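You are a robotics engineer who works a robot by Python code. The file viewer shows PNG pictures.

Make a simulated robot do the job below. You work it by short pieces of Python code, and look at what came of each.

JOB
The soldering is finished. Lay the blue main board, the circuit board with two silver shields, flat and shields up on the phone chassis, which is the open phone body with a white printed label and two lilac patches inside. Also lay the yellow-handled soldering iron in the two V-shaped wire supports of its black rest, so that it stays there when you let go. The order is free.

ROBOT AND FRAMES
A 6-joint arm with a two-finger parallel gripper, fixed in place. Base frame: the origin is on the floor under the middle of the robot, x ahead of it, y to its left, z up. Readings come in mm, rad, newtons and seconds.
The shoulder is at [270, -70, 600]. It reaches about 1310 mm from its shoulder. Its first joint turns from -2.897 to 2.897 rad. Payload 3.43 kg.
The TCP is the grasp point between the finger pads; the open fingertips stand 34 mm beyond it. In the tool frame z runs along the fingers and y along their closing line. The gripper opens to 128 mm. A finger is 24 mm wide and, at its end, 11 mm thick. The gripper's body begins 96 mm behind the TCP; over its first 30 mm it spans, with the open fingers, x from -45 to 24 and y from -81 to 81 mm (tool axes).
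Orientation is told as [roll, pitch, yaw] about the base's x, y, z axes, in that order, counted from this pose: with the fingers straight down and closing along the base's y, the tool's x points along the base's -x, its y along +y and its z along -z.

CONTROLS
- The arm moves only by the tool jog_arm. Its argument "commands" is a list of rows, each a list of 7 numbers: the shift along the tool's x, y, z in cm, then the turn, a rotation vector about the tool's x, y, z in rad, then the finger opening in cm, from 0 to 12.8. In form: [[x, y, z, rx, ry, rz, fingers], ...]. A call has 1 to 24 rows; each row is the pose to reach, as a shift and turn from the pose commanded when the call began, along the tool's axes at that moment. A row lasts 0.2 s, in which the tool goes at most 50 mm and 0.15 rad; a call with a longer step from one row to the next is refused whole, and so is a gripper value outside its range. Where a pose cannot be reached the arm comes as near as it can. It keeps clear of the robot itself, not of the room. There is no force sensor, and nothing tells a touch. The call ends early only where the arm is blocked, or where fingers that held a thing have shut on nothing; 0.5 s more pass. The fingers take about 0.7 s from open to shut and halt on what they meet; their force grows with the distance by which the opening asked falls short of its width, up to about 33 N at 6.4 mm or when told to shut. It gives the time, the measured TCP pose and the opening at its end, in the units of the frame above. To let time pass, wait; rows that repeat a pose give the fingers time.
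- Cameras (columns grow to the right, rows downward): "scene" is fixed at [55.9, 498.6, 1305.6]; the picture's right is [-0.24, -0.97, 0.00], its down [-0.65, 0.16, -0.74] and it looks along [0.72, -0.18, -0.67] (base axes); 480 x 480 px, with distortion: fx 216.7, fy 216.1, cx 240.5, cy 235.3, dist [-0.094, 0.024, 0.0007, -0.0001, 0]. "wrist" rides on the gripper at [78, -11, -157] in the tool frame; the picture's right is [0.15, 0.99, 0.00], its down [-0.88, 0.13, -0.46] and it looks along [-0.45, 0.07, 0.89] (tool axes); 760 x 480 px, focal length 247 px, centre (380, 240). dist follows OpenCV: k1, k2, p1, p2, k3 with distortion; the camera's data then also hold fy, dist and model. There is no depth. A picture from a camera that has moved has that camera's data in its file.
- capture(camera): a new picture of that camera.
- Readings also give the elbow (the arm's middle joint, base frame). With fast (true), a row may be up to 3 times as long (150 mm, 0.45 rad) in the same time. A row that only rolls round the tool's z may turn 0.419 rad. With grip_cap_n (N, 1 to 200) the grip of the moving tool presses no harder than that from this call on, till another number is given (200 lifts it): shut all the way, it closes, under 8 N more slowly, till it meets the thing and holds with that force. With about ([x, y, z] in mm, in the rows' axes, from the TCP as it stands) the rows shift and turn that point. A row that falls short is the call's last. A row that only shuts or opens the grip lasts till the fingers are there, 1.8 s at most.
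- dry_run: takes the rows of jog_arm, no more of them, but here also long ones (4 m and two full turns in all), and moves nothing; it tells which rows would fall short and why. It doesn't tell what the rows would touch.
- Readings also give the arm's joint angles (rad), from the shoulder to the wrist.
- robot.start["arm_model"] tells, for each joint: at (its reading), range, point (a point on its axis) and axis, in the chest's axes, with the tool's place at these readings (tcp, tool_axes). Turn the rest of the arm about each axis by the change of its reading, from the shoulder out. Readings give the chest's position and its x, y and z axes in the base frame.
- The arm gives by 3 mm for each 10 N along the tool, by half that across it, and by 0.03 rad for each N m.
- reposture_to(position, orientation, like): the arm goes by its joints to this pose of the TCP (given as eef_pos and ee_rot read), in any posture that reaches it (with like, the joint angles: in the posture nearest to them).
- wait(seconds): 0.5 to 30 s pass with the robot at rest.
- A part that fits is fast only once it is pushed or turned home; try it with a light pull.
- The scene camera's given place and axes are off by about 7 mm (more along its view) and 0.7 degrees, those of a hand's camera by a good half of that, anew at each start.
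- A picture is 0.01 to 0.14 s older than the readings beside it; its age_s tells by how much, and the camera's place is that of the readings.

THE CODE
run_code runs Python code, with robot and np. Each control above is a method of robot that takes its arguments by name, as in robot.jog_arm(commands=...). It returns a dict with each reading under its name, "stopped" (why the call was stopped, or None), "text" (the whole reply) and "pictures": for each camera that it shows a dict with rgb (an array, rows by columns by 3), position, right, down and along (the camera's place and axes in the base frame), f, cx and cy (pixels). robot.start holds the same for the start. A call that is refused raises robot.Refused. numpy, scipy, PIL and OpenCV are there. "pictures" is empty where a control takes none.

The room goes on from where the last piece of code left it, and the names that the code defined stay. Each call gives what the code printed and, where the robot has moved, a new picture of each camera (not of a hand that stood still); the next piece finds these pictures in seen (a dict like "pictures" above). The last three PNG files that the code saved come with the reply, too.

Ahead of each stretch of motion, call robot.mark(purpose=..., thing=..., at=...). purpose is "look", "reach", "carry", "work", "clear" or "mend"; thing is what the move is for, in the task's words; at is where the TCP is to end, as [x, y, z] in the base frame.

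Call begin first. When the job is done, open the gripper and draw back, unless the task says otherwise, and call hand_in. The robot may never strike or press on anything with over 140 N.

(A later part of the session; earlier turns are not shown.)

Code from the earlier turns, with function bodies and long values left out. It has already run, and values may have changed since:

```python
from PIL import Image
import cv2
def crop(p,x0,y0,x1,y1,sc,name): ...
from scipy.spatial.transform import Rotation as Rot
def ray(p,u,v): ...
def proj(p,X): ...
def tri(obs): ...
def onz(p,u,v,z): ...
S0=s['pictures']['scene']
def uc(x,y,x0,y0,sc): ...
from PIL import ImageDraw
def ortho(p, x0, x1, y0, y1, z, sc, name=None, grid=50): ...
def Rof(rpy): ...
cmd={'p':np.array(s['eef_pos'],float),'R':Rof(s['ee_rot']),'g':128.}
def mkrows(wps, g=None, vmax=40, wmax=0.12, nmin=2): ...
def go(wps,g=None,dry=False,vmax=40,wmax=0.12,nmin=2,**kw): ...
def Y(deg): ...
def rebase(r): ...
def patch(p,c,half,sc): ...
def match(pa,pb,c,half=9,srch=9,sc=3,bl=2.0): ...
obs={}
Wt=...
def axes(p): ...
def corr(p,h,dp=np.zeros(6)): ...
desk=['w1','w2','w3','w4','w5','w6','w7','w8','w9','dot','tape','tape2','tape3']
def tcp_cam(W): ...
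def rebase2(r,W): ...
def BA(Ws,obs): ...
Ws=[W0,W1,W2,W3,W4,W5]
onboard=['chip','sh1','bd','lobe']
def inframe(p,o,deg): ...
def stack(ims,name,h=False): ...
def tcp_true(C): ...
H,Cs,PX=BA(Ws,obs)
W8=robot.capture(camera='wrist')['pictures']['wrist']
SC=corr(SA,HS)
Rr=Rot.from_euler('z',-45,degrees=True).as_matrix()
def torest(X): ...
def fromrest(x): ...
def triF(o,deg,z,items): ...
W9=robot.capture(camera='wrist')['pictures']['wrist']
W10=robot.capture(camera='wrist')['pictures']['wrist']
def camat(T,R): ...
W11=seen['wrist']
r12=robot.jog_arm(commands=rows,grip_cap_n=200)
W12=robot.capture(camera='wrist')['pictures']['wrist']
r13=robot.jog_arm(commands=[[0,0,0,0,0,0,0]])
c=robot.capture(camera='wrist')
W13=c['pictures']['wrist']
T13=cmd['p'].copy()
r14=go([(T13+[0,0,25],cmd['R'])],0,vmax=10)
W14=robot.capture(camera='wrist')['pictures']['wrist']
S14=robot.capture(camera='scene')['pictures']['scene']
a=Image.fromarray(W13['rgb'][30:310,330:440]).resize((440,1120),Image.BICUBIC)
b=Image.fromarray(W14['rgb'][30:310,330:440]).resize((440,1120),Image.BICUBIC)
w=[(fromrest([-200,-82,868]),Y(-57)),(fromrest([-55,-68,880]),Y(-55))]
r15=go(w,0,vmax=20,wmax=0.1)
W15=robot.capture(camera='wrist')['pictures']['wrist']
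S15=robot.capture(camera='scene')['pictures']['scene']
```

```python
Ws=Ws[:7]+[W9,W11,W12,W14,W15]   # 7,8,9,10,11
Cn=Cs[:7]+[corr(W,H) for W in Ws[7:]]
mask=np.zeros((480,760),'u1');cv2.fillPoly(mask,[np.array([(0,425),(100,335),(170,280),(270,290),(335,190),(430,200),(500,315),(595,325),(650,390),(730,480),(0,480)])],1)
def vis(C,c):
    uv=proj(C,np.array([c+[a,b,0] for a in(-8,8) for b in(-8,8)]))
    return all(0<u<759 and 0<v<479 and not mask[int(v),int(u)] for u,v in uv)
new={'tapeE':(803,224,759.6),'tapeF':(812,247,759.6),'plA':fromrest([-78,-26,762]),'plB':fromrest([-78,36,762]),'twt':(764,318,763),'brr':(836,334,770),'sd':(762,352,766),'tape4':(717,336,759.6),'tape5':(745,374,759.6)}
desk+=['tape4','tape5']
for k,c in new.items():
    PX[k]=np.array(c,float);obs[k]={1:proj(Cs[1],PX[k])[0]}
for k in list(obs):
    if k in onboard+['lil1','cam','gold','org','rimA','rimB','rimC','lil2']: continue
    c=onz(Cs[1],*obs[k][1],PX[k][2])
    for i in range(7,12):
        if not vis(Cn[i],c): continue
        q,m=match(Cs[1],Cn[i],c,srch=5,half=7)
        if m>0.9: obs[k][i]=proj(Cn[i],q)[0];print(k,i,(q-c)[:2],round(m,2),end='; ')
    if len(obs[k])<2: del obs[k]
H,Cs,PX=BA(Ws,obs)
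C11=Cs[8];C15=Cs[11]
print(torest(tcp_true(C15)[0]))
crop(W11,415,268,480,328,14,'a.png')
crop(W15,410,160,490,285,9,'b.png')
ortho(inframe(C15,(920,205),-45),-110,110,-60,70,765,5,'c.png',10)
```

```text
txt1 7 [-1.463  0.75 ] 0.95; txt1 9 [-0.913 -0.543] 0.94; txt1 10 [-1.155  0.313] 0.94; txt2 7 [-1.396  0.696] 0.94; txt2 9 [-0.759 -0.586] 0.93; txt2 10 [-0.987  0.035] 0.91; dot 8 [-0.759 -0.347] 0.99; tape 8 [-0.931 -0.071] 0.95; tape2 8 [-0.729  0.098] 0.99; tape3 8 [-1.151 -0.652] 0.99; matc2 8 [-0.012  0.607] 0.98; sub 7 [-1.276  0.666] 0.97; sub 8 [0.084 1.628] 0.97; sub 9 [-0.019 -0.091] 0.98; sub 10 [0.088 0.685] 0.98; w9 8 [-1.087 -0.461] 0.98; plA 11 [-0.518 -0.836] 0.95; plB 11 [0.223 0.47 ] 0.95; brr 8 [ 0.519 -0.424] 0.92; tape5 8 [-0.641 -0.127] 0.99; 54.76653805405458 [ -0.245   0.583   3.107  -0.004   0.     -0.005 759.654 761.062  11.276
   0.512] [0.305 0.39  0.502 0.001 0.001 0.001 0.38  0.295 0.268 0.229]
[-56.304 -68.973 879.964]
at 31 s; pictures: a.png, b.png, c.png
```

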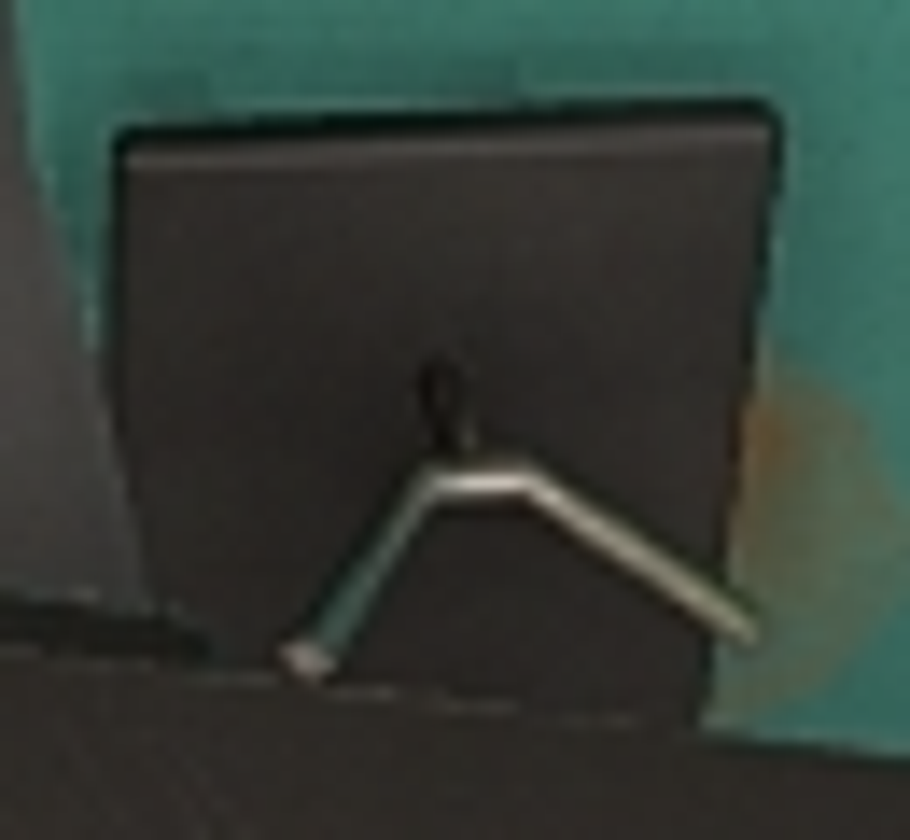

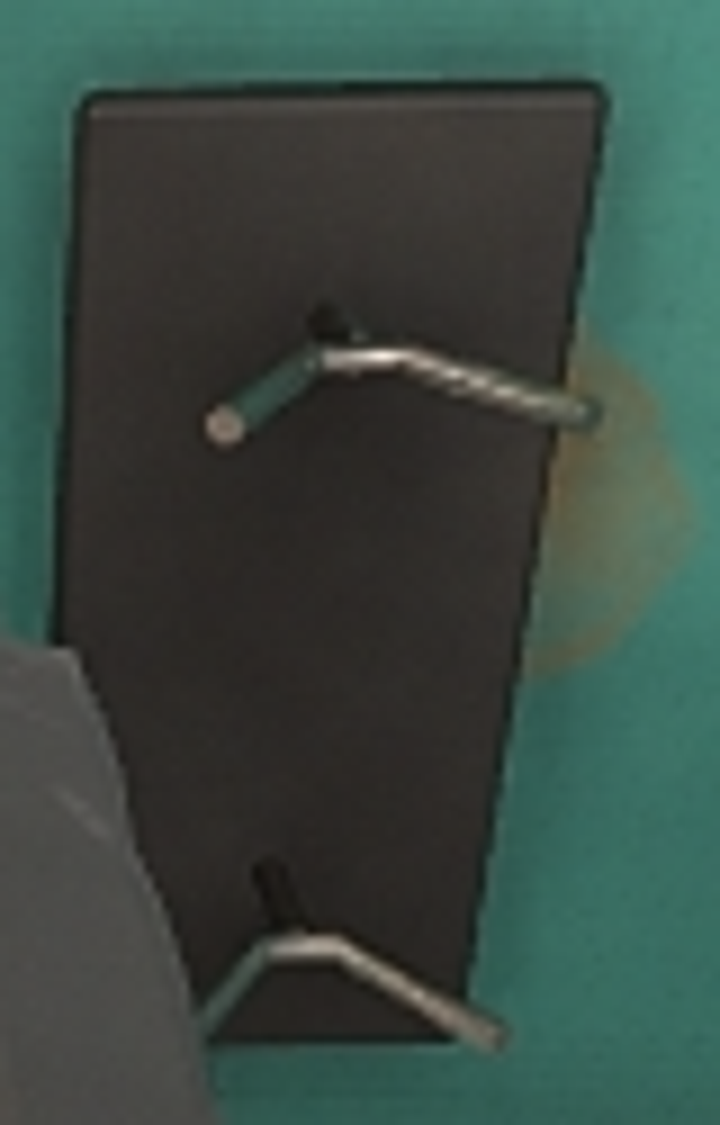

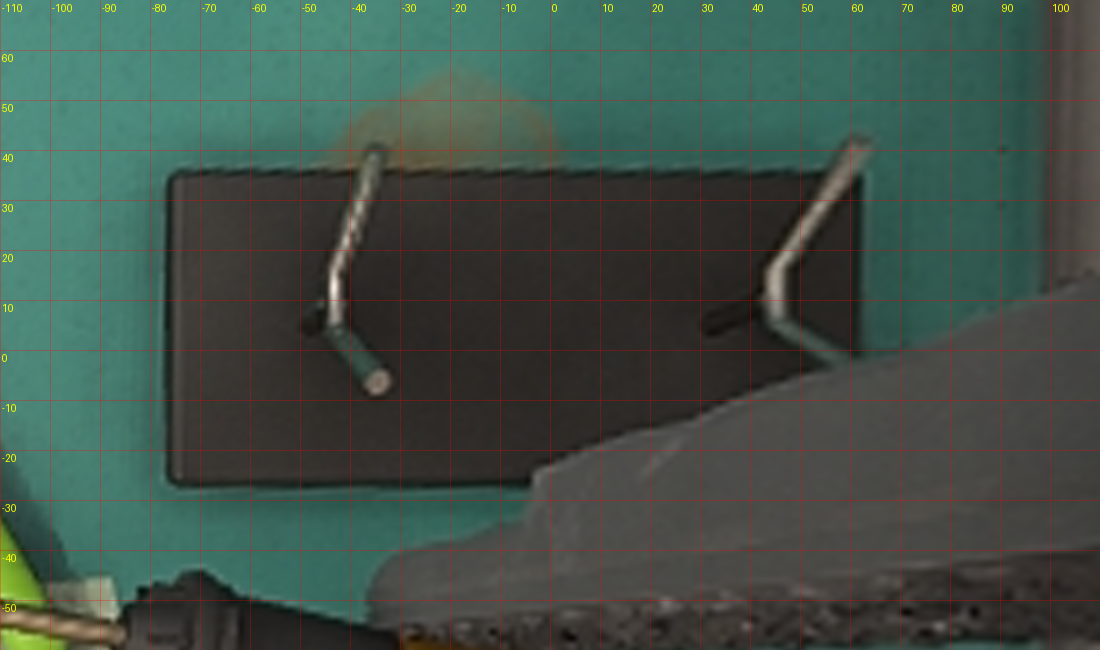

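```python
u1=lambda x,y:(Cs[1],*uc(x,y,0,130,10));u11=lambda x,y:(C11,*uc(x,y,415,268,14));u15=lambda x,y:(C15,*uc(x,y,410,160,9));us=lambda x,y:(SC,*uc(x,y,240,178,30))
for k,o in {'V1 far tip':[u1(128,672),u11(752,632),u15(597,412)],'V1 near tip':[u11(308,660),u15(224,426)],'V1 far bend':[u1(300,505),u11(527,482),u15(405,357)],'V1 near bend':[u1(258,432),u11(432,487),u15(320,361)],'V1 foot':[u1(438,442),u11(438,372),u15(322,316)],'V2 far tip':[u15(503,1040),us(548,125)],'V2 mid':[u15(303,947),us(628,232)],'V1 mid':[u15(362,358),us(378,470)]}.items():
    X,e=tri(o);print(k,torest(X),e)
for z in (784,786,788):
    print(z,torest(onz(*u15(362,358),z)),torest(onz(*u15(303,947),z)))
for z in (804,806,808):
    print(z,torest(onz(*u15(597,412),z)),torest(onz(*u15(503,1040),z)))
for z in (765,767):
    print(z,torest(onz(*u15(322,316),z)),torest(onz(*u15(268,872),z)))
# iron in the tool frame, using the heights it had on the desk
Ct=corr(Wt,H)
for k,uv,z in [('tip',uc(322,68,330,30,4),775.3),('sleeve',uc(267,375,330,30,4),773.3),('nut',uc(245,531,330,30,4),771.8),('flange',uc(235,578,330,30,4),771.3),('yellow end',uc(173,958,330,30,4),766.5)]:
    print(k,onz(Ct,*uv,797-z))
```

```text
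V1 far tip [-49.657  23.794 804.648] [np.float64(0.3), np.float64(0.8), np.float64(1.0)]
V1 near tip [-49.425 -15.848 805.761] [np.float64(0.1), np.float64(0.1)]
V1 far bend [-48.789   9.437 782.786] [np.float64(0.5), np.float64(0.7), np.float64(0.6)]
V1 near bend [-48.771   0.074 783.217] [np.float64(0.3), np.float64(0.4), np.float64(0.2)]
V1 foot [-49.178   4.393 767.302] [np.float64(0.5), np.float64(0.5), np.float64(0.5)]
V2 far tip [ 44.884  29.672 789.987] [np.float64(2.6), np.float64(2.6)]
V2 mid [ 33.637   6.075 782.306] [np.float64(0.1), np.float64(0.1)]
V1 mid [-48.405   5.791 780.718] [np.float64(0.2), np.float64(0.2)]
784 [-49.431   4.628 784.   ] [ 32.476   5.645 784.   ]
786 [-50.103   4.048 786.   ] [ 31.149   5.057 786.   ]
788 [-50.775   3.468 788.   ] [ 29.821   4.469 788.   ]
804 [-49.45   25.069 804.   ] [ 33.798  26.342 804.   ]
806 [-50.181  24.261 806.   ] [ 32.343  25.523 806.   ]
808 [-50.911  23.453 808.   ] [ 30.889  24.704 808.   ]
765 [-48.607   4.561 765.   ] [ 32.319   5.062 765.   ]
767 [-49.238   4.023 767.   ] [ 31.087   4.52  767.   ]
tip [111.012   0.304  21.7  ]
sleeve [70.795 -0.111 23.7  ]
nut [45.766  0.677 25.2  ]
flange [37.338  0.34  25.7  ]
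yellow end [-48.772   1.013  30.5  ]
at 31 s; pictures: none, as the robot has not moved
```

```python
T15,R15=tcp_true(C15);cmd['p']=T15;cmd['R']=Rof(r15['ee_rot']);cmd['g']=0.
def RP(pitch,yaw): return Rof([0,np.radians(pitch),np.radians(yaw)])
Rf=RP(-6.5,-44.7);print('tool x',Rf[:,0])
ax=np.array([0,0.6,27.7])
def tcpfor(a,R): return fromrest(a)-R@ax
Tf=tcpfor([0.5,5,790],Rf)
for k,x in {'shaft':[50,0.4,24.95],'handle':[-31,0.8,29.4]}.items(): print(k,torest(Tf+Rf@np.array(x)))
w=[(tcpfor([-3,2,834],Rf),Rf),(tcpfor([0.5,5,801],Rf),Rf)]
go(w,0,vmax=13,dry=True)
robot.mark(purpose='carry',thing='yellow-handled soldering iron',at=Tf.tolist())
r16=go(w,0,vmax=13,wmax=0.1)
W16=robot.capture(camera='wrist')['pictures']['wrist'];S16=robot.capture(camera='scene')['pictures']['scene']
print(tcp_cam(W16))
crop(W16,320,100,460,310,5,'a.png')
crop(S16,230,150,310,260,10,'b.png')
```

```text
tool x [-0.706  0.699 -0.113]
shaft [-49.488   4.538 787.072]
handle [ 31.492   5.362 791.82 ]
13 every row is in reach
clock: 34.9
eef_pos: [922.0, 209.5, 830.7]
ee_rot: [-0.004, -0.107, -0.784]
gripper_width: 13.0
joint angles: [-0.445, 0.295, 0.0, 1.471, -0.108, 1.34, 1.251]
elbow: [459.1, 22.0, 1135.9]
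joints allow a turn about the tool's z of: [1.745, -4.189]
chest position: [272.3, -0.4, 598.5]
chest axes: [[1.0, 0.0, -0.0054], [0.0, 1.0, 0.0003], [0.0054, -0.0003, 1.0]]
cmd [921.238 209.961 828.522]
[922.49  209.639 829.877]
at 35 s; pictures: scene, wrist, a.png, b.png
```

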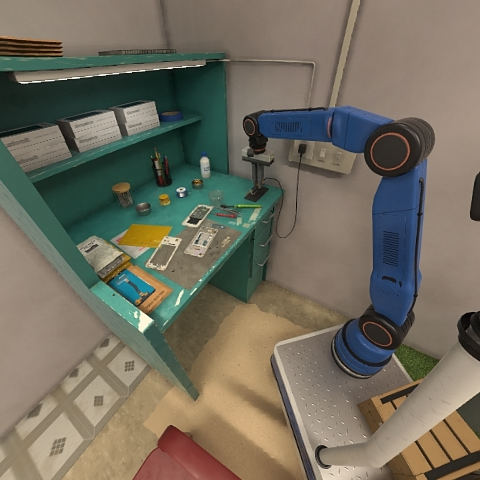

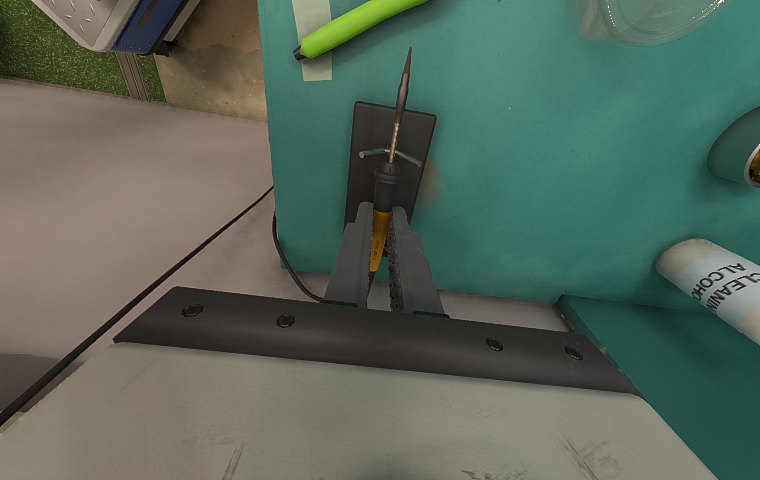

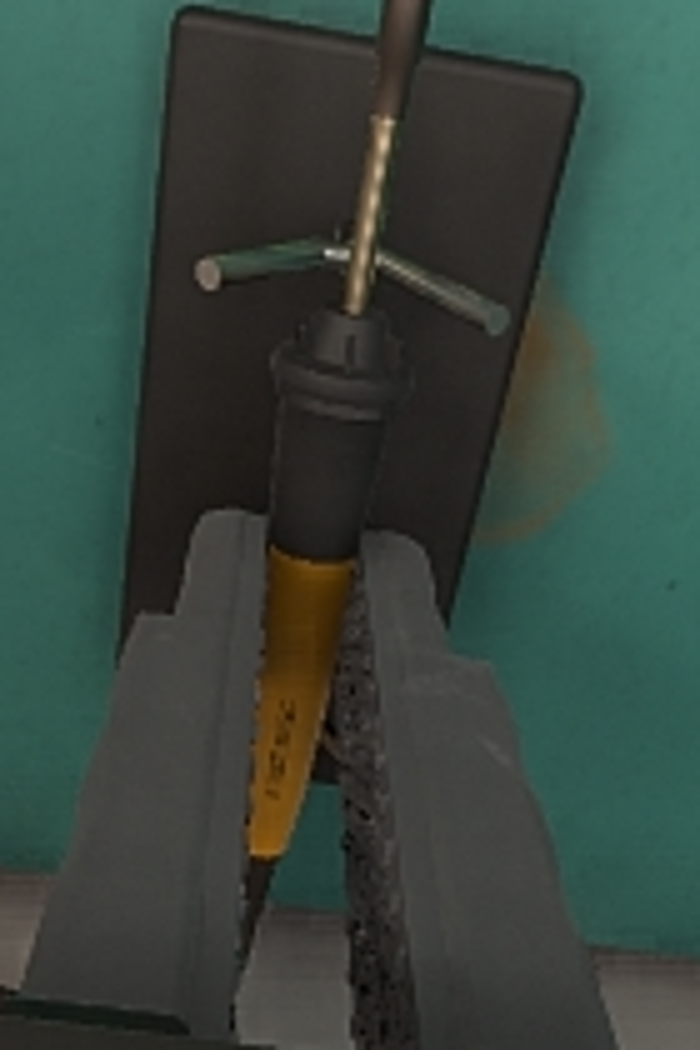

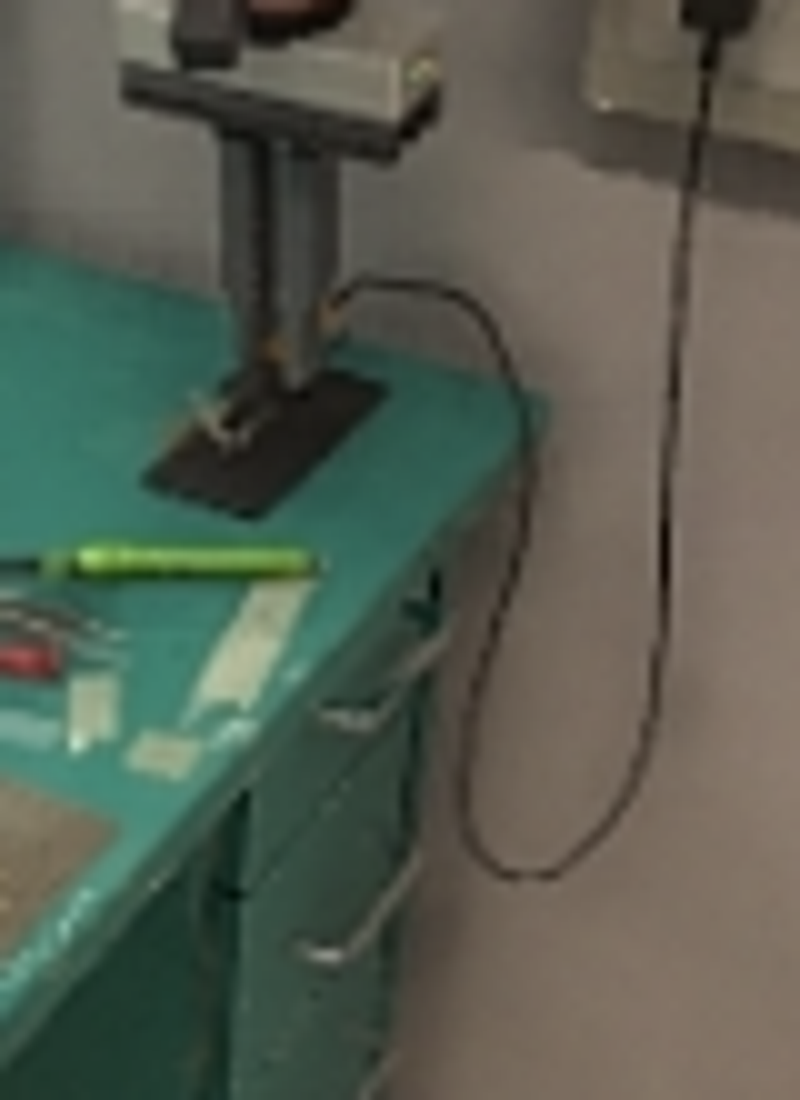

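```python
C16=corr(W16,H)
u16=lambda x,y:(C16,*uc(x,y,320,100,5))
for k,o in {'V1 far tip':[u11(752,632),u15(597,412),u16(497,320)],'V1 near tip':[u11(308,660),u15(224,426),u16(208,274)],'V1 near bend':[u1(258,432),u11(432,487),u15(320,361),u16(322,251)],'plA':[u15(82,92),u16(178,7)],'plB':[u15(607,84),u16(582,74)]}.items():
    X,e=tri(o);print(k,torest(X),e)
print(torest(onz(*u16(497,320),805.3)),torest(onz(*u16(208,274),805.3)),torest(onz(*u16(322,251),783)))
T16,R16=tcp_true(C16)
for k,x in {'shaft':[50,0.4,24.95],'axis':ax,'handle':[-31,0.8,29.4]}.items(): print(k,torest(T16+R16@np.array(x)))
im=Image.open('a.png');d=ImageDraw.Draw(im)
for x,yc,zc in((-49.2,4.5,783),(32,5.4,784.5)):
    uv=proj(C16,np.array([fromrest([x,yc+y,zc+z]) for y,z in[(-20,22),(-4.7,0),(4.7,0),(20,22)]]));uv=(uv-[320,100]+.5)*5;d.line([tuple(u) for u in uv],fill='red')
im.save('c.png')
```

```text
V1 far tip [-48.354  24.471 803.502] [np.float64(1.0), np.float64(1.2), np.float64(0.8)]
V1 near tip [-48.206 -15.454 804.305] [np.float64(0.2), np.float64(0.6), np.float64(0.5)]
V1 near bend [-48.359   0.139 782.863] [np.float64(0.2), np.float64(0.3), np.float64(0.4), np.float64(0.4)]
plA [-75.335 -26.396 761.17 ] [np.float64(0.6), np.float64(0.6)]
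plB [-75.823  35.676 764.208] [np.float64(0.3), np.float64(0.3)]
[-48.05   24.306 805.3  ] [-47.95 -15.34 805.3 ] [-48.052  -0.046 783.   ]
shaft [-48.596   5.314 799.734]
axis [  1.428   5.538 802.325]
handle [ 32.443   5.753 803.936]
at 35 s; pictures: c.png
```

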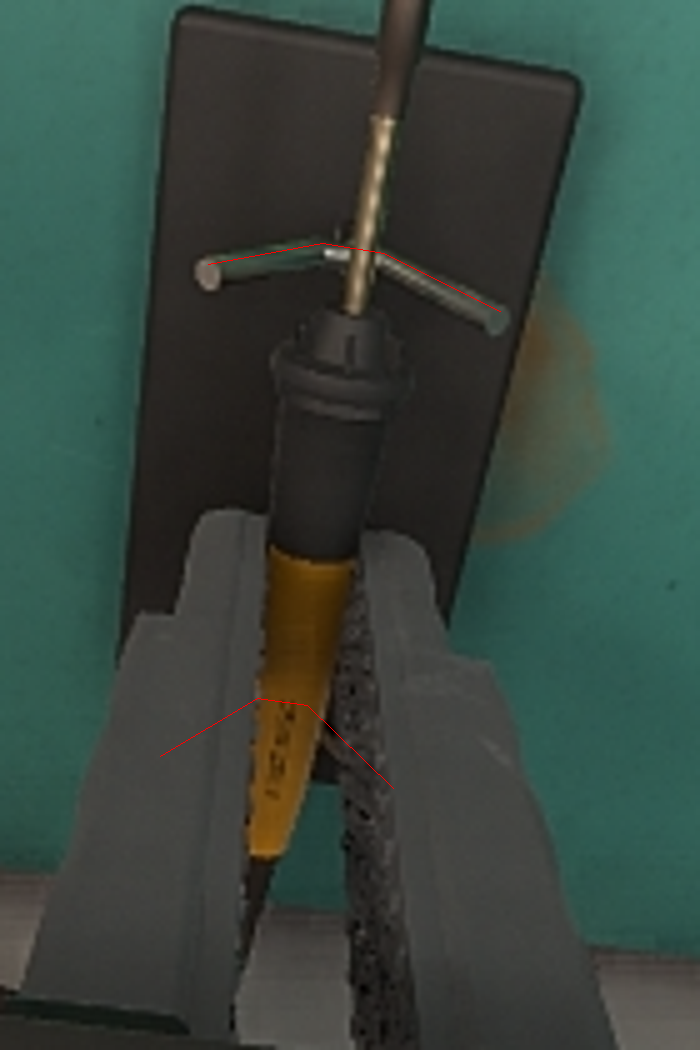

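```python
cmd['p']=T16;cmd['R']=R16
t=T16+Rr@np.array([0.9,-0.7,-13.0])
robot.mark(purpose='carry',thing='yellow-handled soldering iron',at=t.tolist())
r17=go([(t,R16)],0,vmax=4.5)
W17=robot.capture(camera='wrist')['pictures']['wrist'];S17=robot.capture(camera='scene')['pictures']['scene']
C17=corr(W17,H);T17,R17=tcp_true(C17)
for k,x in {'shaft':[50,0.4,24.95],'axis':ax,'handle':[-31,0.8,29.4]}.items(): print(k,torest(T17+R17@np.array(x)))
stack([Image.fromarray(W['rgb'][30:310,330:450]).resize((480,1120),Image.BICUBIC) for W in (W16,W17)],'a.png',True)
crop(S17,235,165,295,215,16,'b.png')
```

```text
clock: 36.1
eef_pos: [923.3, 208.6, 818.3]
ee_rot: [-0.003, -0.113, -0.786]
gripper_width: 13.1
joint angles: [-0.445, 0.297, 0.0, 1.494, -0.113, 1.314, 1.255]
elbow: [457.5, 19.2, 1131.9]
joints allow a turn about the tool's z of: [1.745, -4.189]
chest position: [272.2, -0.4, 598.6]
chest axes: [[1.0, 0.0, -0.0052], [0.0, 1.0, 0.0004], [0.0052, -0.0004, 1.0]]
cmd [922.632 208.508 816.877]
shaft [-47.276   5.467 788.296]
axis [  2.73    5.751 791.242]
handle [ 33.733   6.003 793.074]
at 36 s; pictures: scene, wrist, a.png, b.png
```

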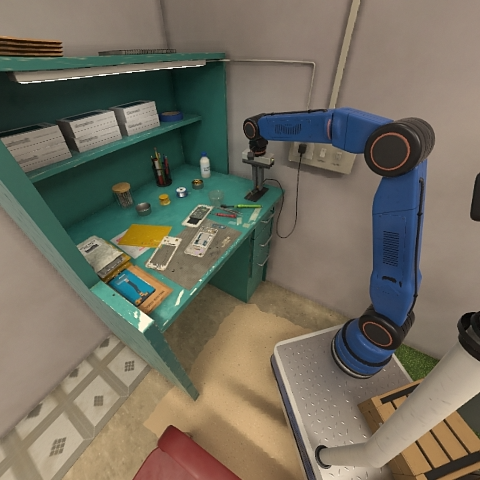

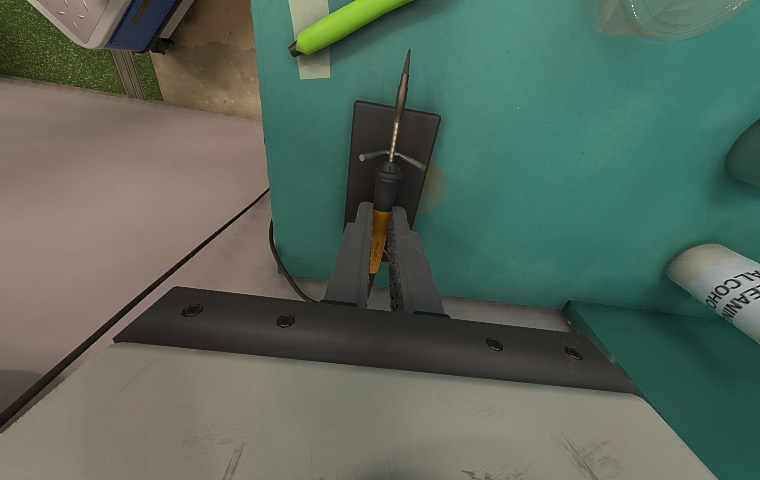

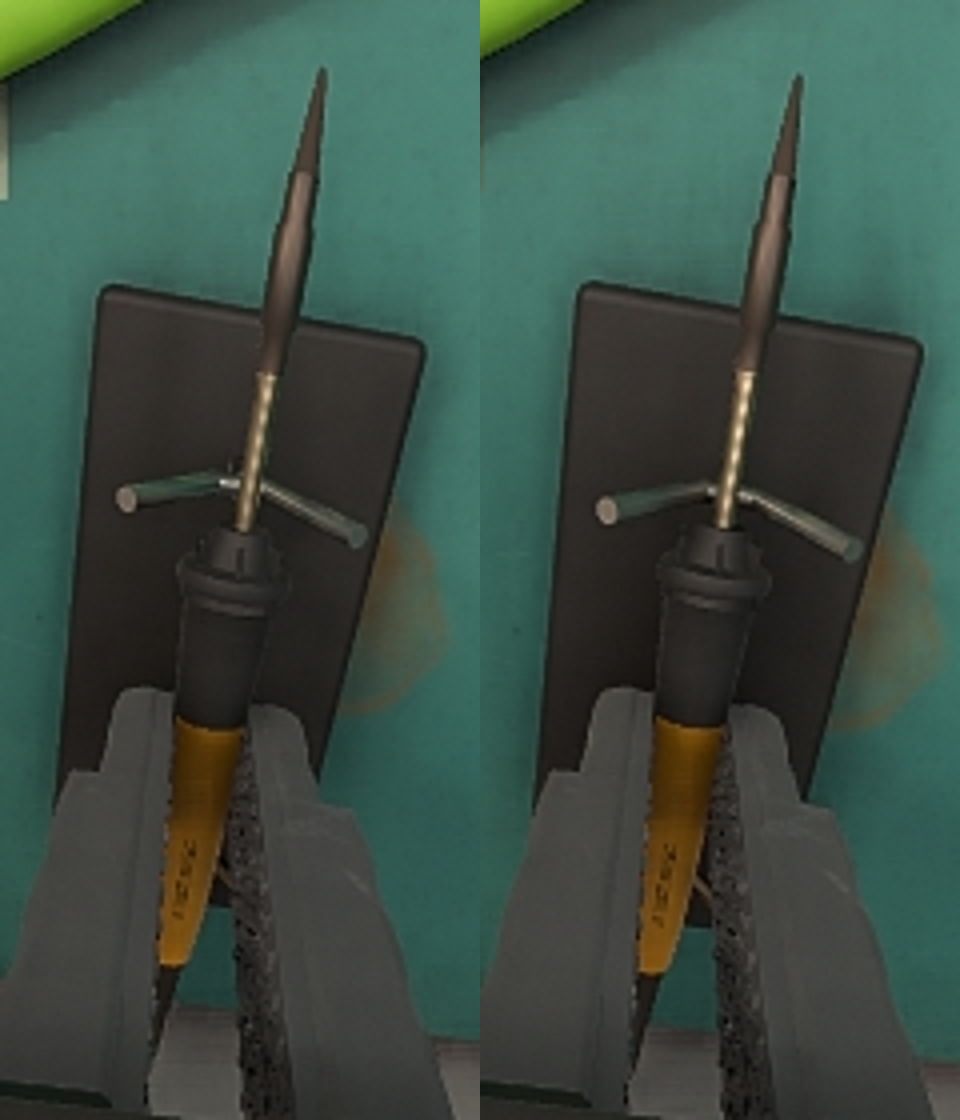

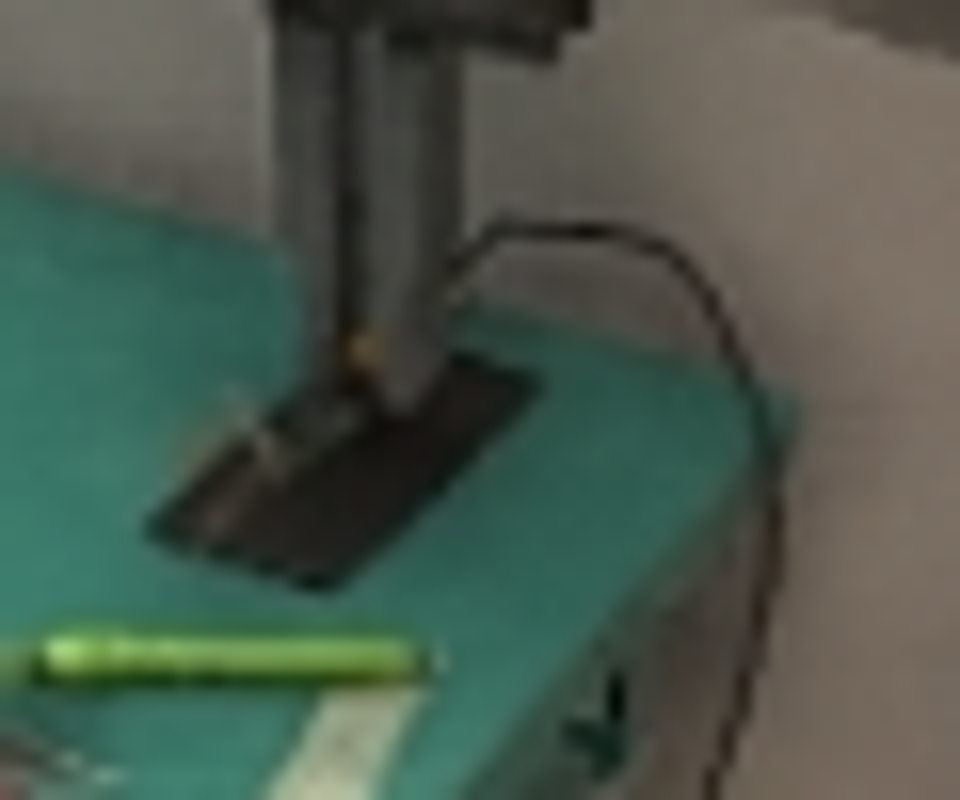

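```python
robot.mark(purpose='clear',thing='yellow-handled soldering iron',at=r17['eef_pos'])
r18=robot.jog_arm(commands=[[0,0,0,0,0,0,3.4]]);print(r18['text'])
W18=robot.capture(camera='wrist')['pictures']['wrist'];S18=robot.capture(camera='scene')['pictures']['scene']
stack([Image.fromarray(W['rgb'][30:310,320:450]).resize((520,1120),Image.BICUBIC) for W in (W17,W18)],'a.png',True)
crop(S18,235,165,295,215,16,'b.png')
```

```text
clock: 36.8
eef_pos: [923.8, 208.5, 815.0]
ee_rot: [-0.003, -0.113, -0.786]
gripper_width: 34.2
joint angles: [-0.443, 0.297, 0.0, 1.499, -0.112, 1.309, 1.255]
elbow: [460.8, 19.2, 1130.3]
joints allow a turn about the tool's z of: [1.745, -4.189]
chest position: [272.3, -0.4, 598.5]
chest axes: [[1.0, 0.0, -0.0054], [0.0, 1.0, 0.0003], [0.0054, -0.0003, 1.0]]
at 37 s; pictures: scene, wrist, a.png, b.png
```

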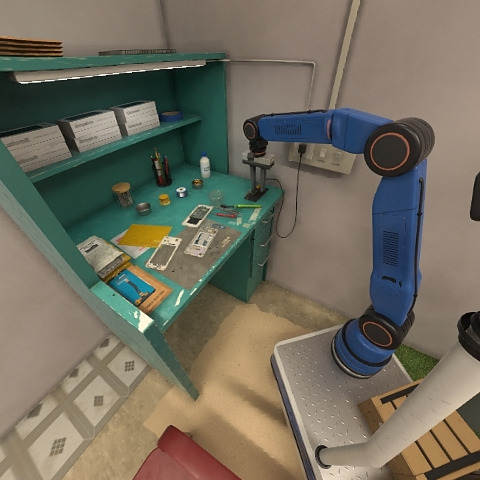

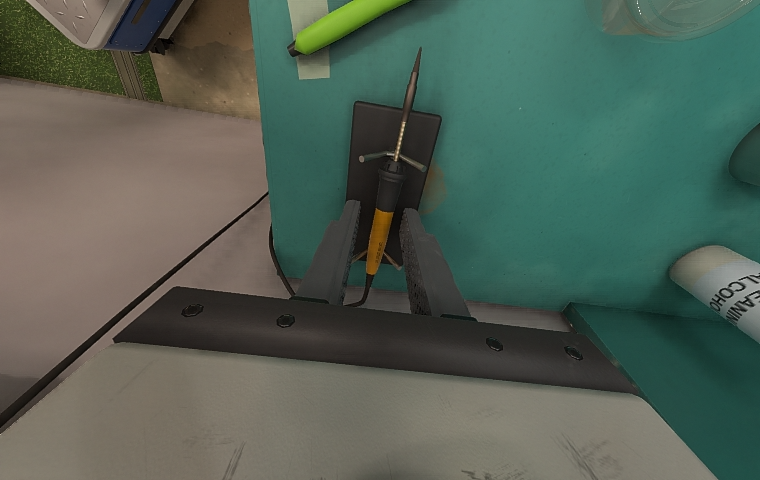

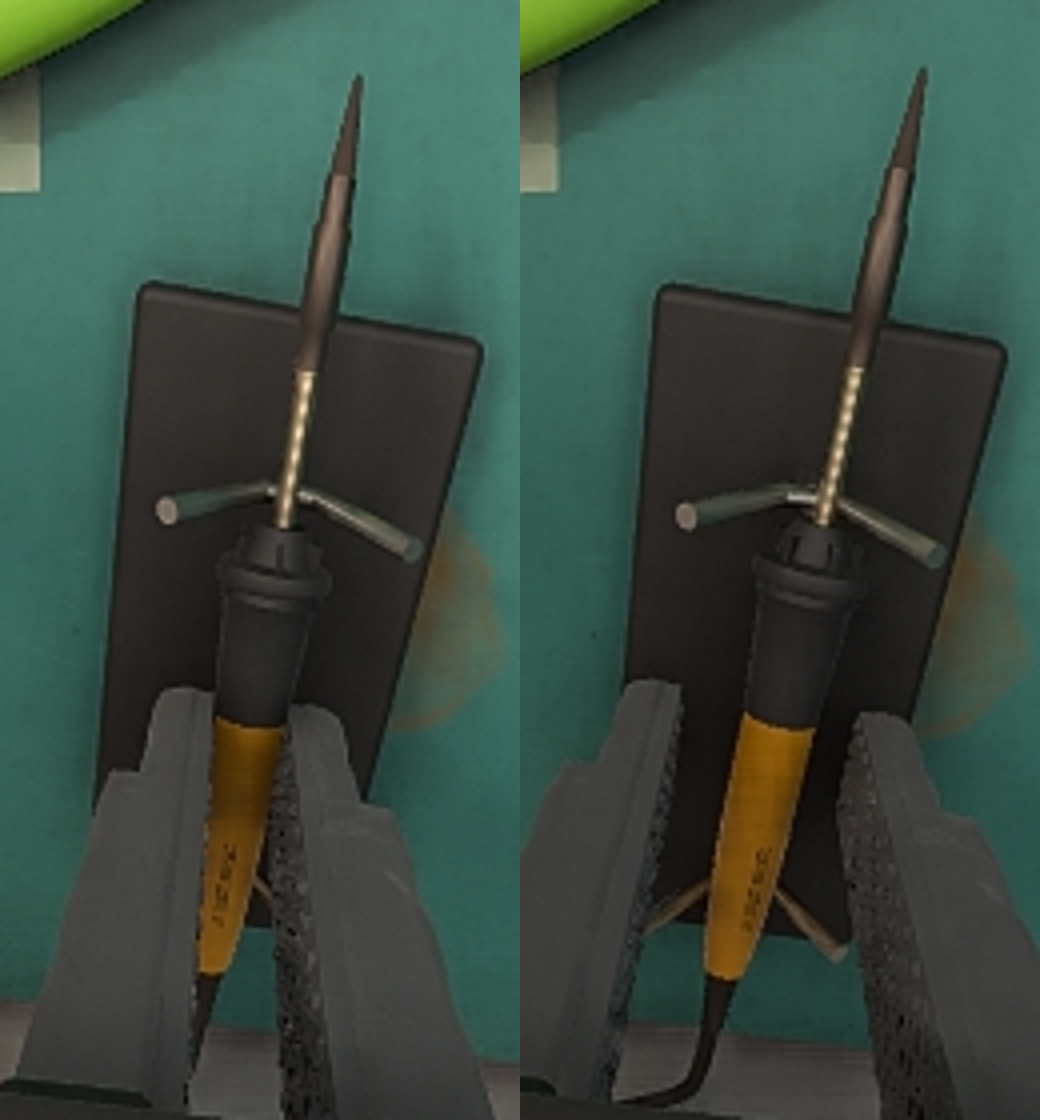

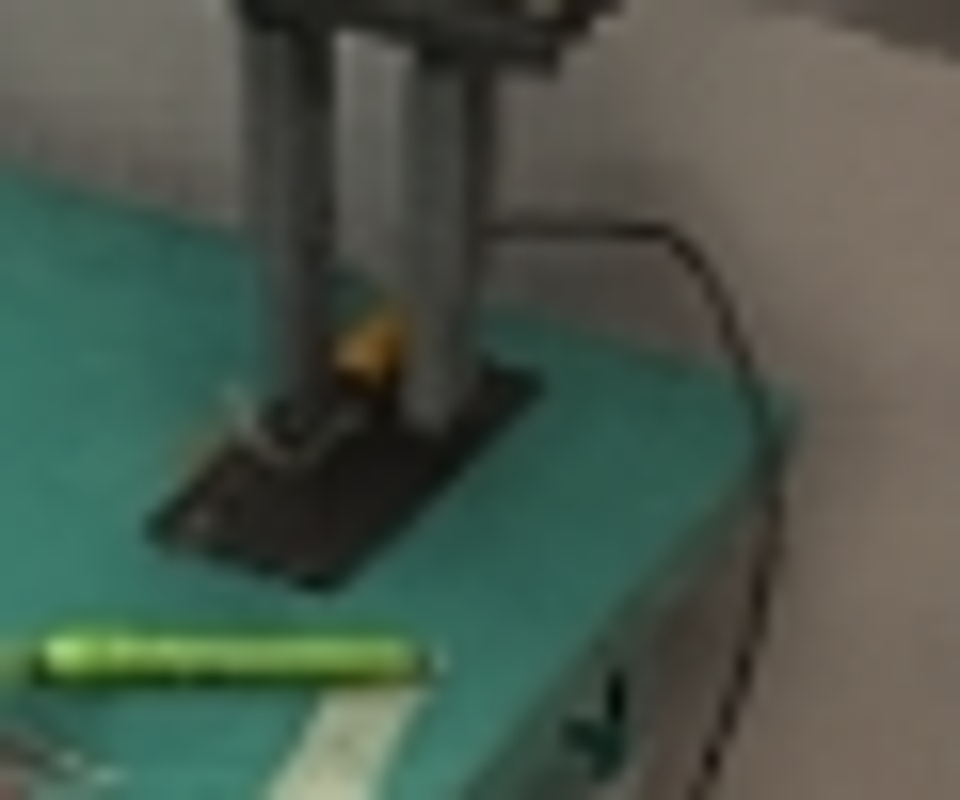

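```python
W18=seen['wrist']
rebase2(r18,W18);cmd['g']=34.
e=fromrest([-85,-45,935])
robot.mark(purpose='clear',thing='yellow-handled soldering iron',at=e.tolist())
r19=go([(cmd['p']-cmd['R'][:,2]*45,cmd['R']),(e,Y(-45))],128,vmax=22)
W19=robot.capture(camera='wrist')['pictures']['wrist']
robot.wait(seconds=3)
W20=robot.capture(camera='wrist')['pictures']['wrist'];S20=robot.capture(camera='scene')['pictures']['scene']
stack([Image.fromarray(W['rgb'][130:320,340:450]).resize((550,950),Image.BICUBIC) for W in (W19,W20)],'a.png',True)
stack([Image.fromarray(p['rgb'][165:295,140:300]).resize((800,650),Image.BICUBIC) for p in (S0,S20)],'b.png',True)
```

```text
clock: 39.7
eef_pos: [828.6, 233.6, 935.8]
ee_rot: [0.002, 0.002, -0.784]
gripper_width: 128.1
joint angles: [-0.501, 0.168, 0.0, 1.424, 0.0, 1.541, 1.285]
elbow: [394.2, -2.2, 1156.6]
joints allow a turn about the tool's z of: [1.571, -4.189]
chest position: [272.2, -0.4, 598.6]
chest axes: [[1.0, 0.0, -0.0052], [0.0, 1.0, 0.0004], [0.0052, -0.0004, 1.0]]
cmd [828.076 233.284 935.   ]
at 43 s; pictures: scene, wrist, a.png, b.png
```

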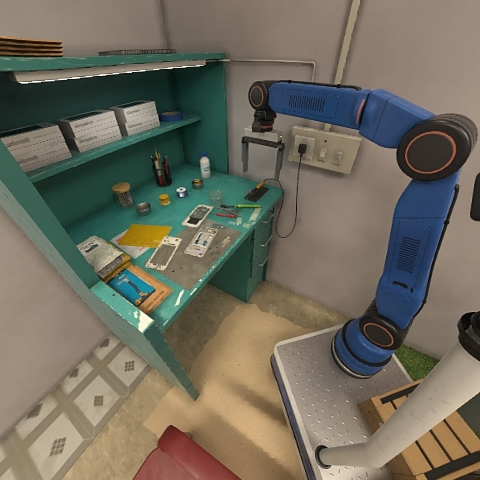

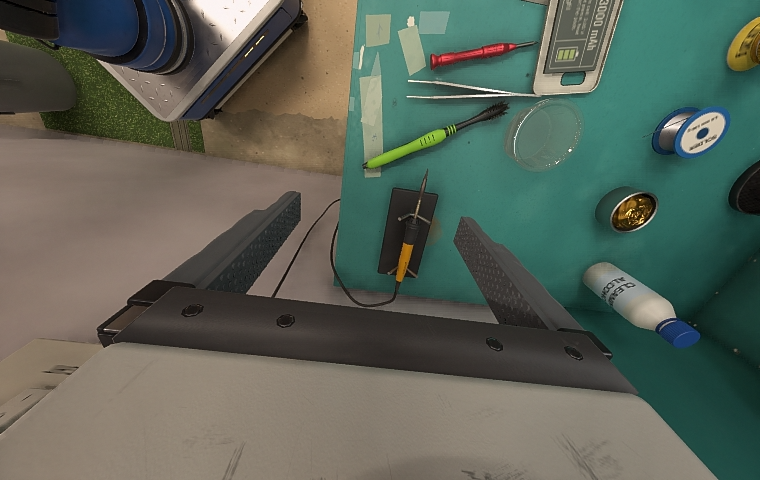

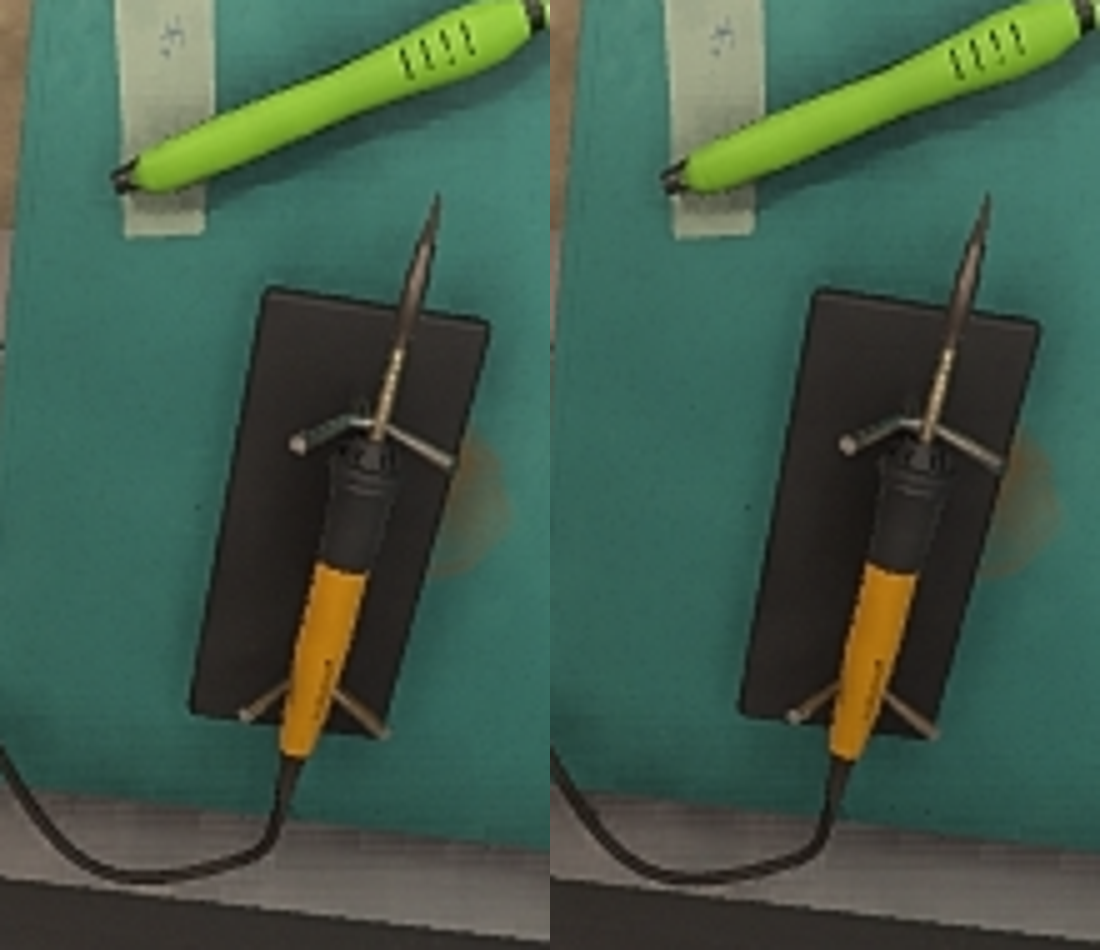

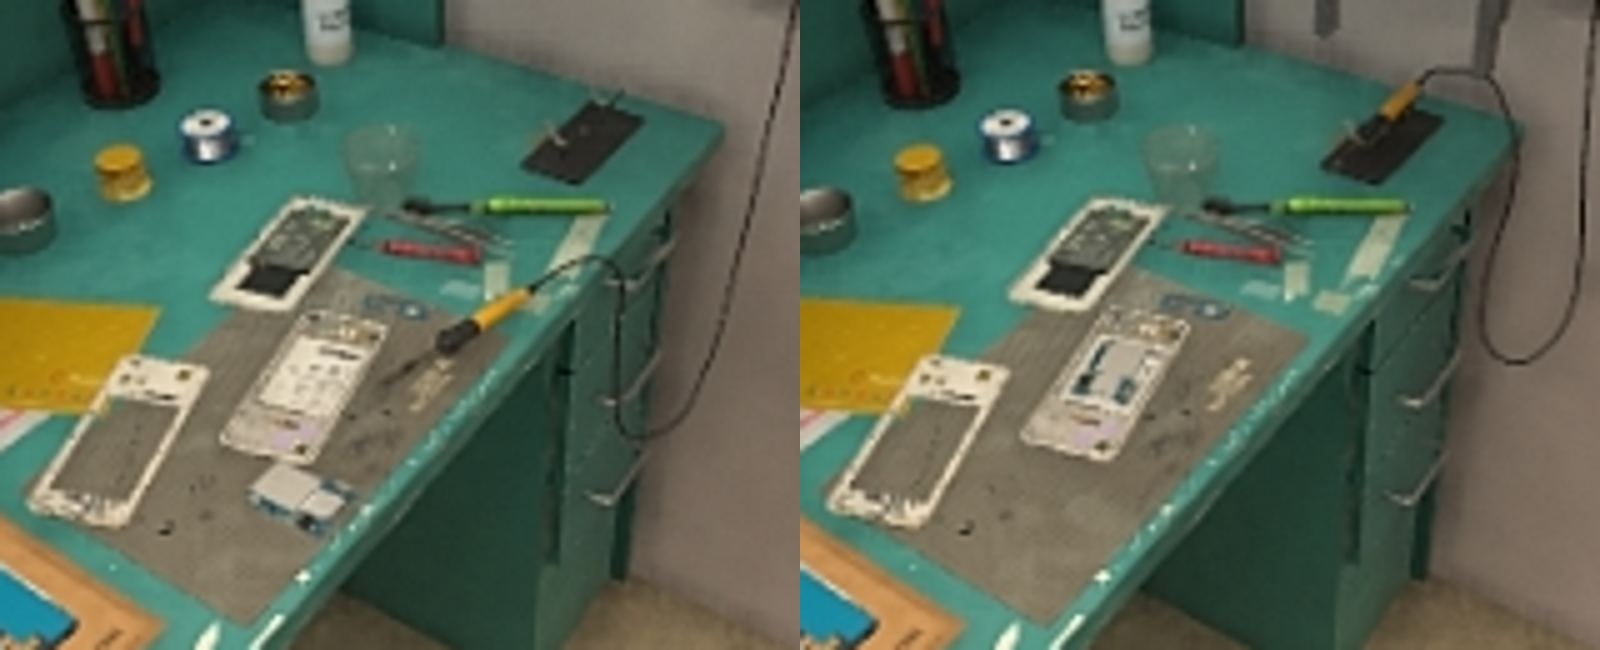

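```python
C18=corr(W18,H);C20=corr(W20,H)
a=lambda x,y:(C18,*uc(x-520,y,320,30,4));b=lambda x,y:(C20,*uc(x,y,340,130,5))
for k,o in {'tip':[a(924,67),b(438,194)],'sleeve':[a(855,368),b(399,351)],'nut':[a(824,525),b(377,440)],'yellow end':[a(722,972),b(294,752)],'V1 near':[a(686,516),b(298,444)],'V1 far':[a(936,555),b(452,463)],'V2 far':[a(840,954),b(386,735)]}.items():
    X,e=tri(o);print(k,torest(X),e)
C8=corr(W8,H);C14=Cs[10];Rc=Rot.from_euler('z',-31,degrees=True).as_matrix()
for k,xy in {'board a':(-14,13),'board b':(-14,-17),'board c':(40,17),'board d':(4,-16),'board e':(8,16),'label':(36,-23),'gold':(63,-17)}.items():
    c=Rc@np.array([*xy,0.])+[646,501,765]
    q,m=match(C8,C14,c,half=4,srch=4,bl=1.2)
    if q is not None: print(k,tri([(C8,*proj(C8,c)[0]),(C14,*proj(C14,q)[0])])[0],round(m,2))
crop(W14,420,0,560,170,6,'a.png')
```

```text
tip [-108.749    9.773  781.329] [np.float64(0.0), np.float64(0.0)]
sleeve [-69.794   7.764 787.449] [np.float64(0.4), np.float64(0.4)]
nut [-44.84    7.529 787.427] [np.float64(0.6), np.float64(0.6)]
yellow end [ 46.046   1.965 803.334] [np.float64(0.1), np.float64(0.1)]
V1 near [-47.916 -15.479 806.161] [np.float64(0.4), np.float64(0.4)]
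V1 far [-45.301  26.061 796.799] [np.float64(0.4), np.float64(0.4)]
V2 far [ 29.959  23.791 812.247] [np.float64(0.2), np.float64(0.2)]
board a [640.958 519.201 763.912] 0.25
board b [625.376 493.405 764.194] 0.85
board c [688.516 495.064 765.806] 0.94
board d [641.484 484.823 763.753] 0.86
board e [661.153 510.504 764.745] 0.94
label [665.966 461.956 762.965] 0.87
gold [693.087 452.716 762.013] 0.7
at 43 s; pictures: a.png
```

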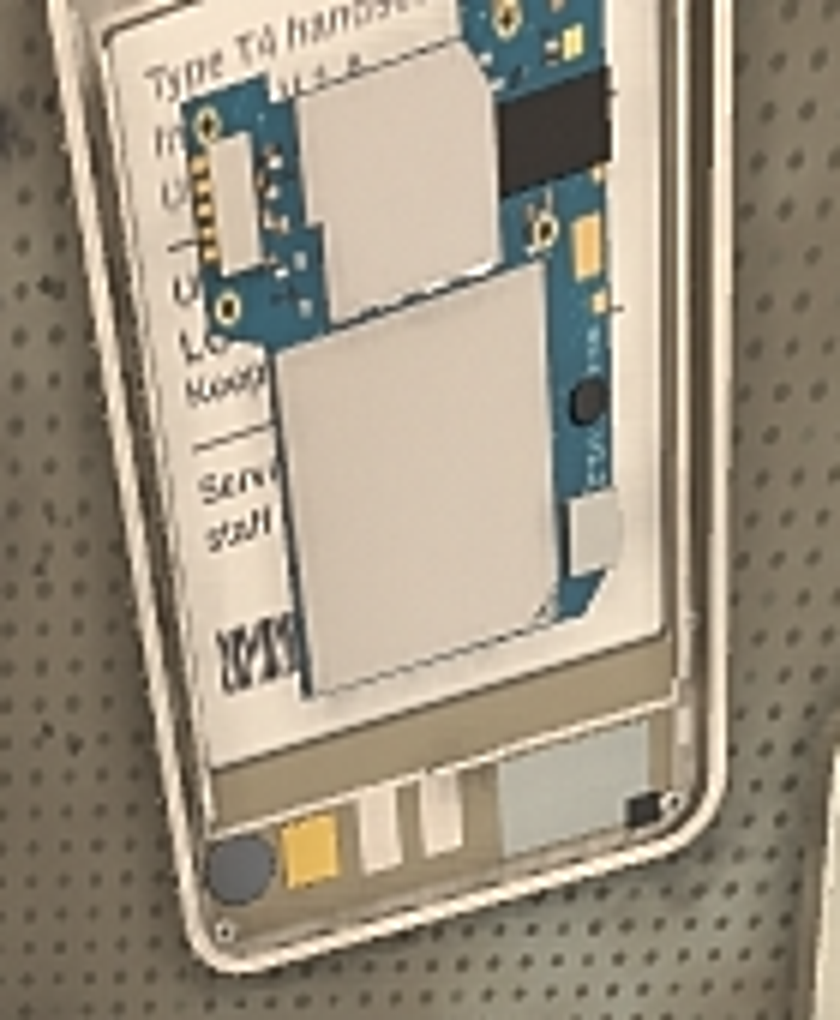

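Request:
hand_in()

```text
Handed in.
```

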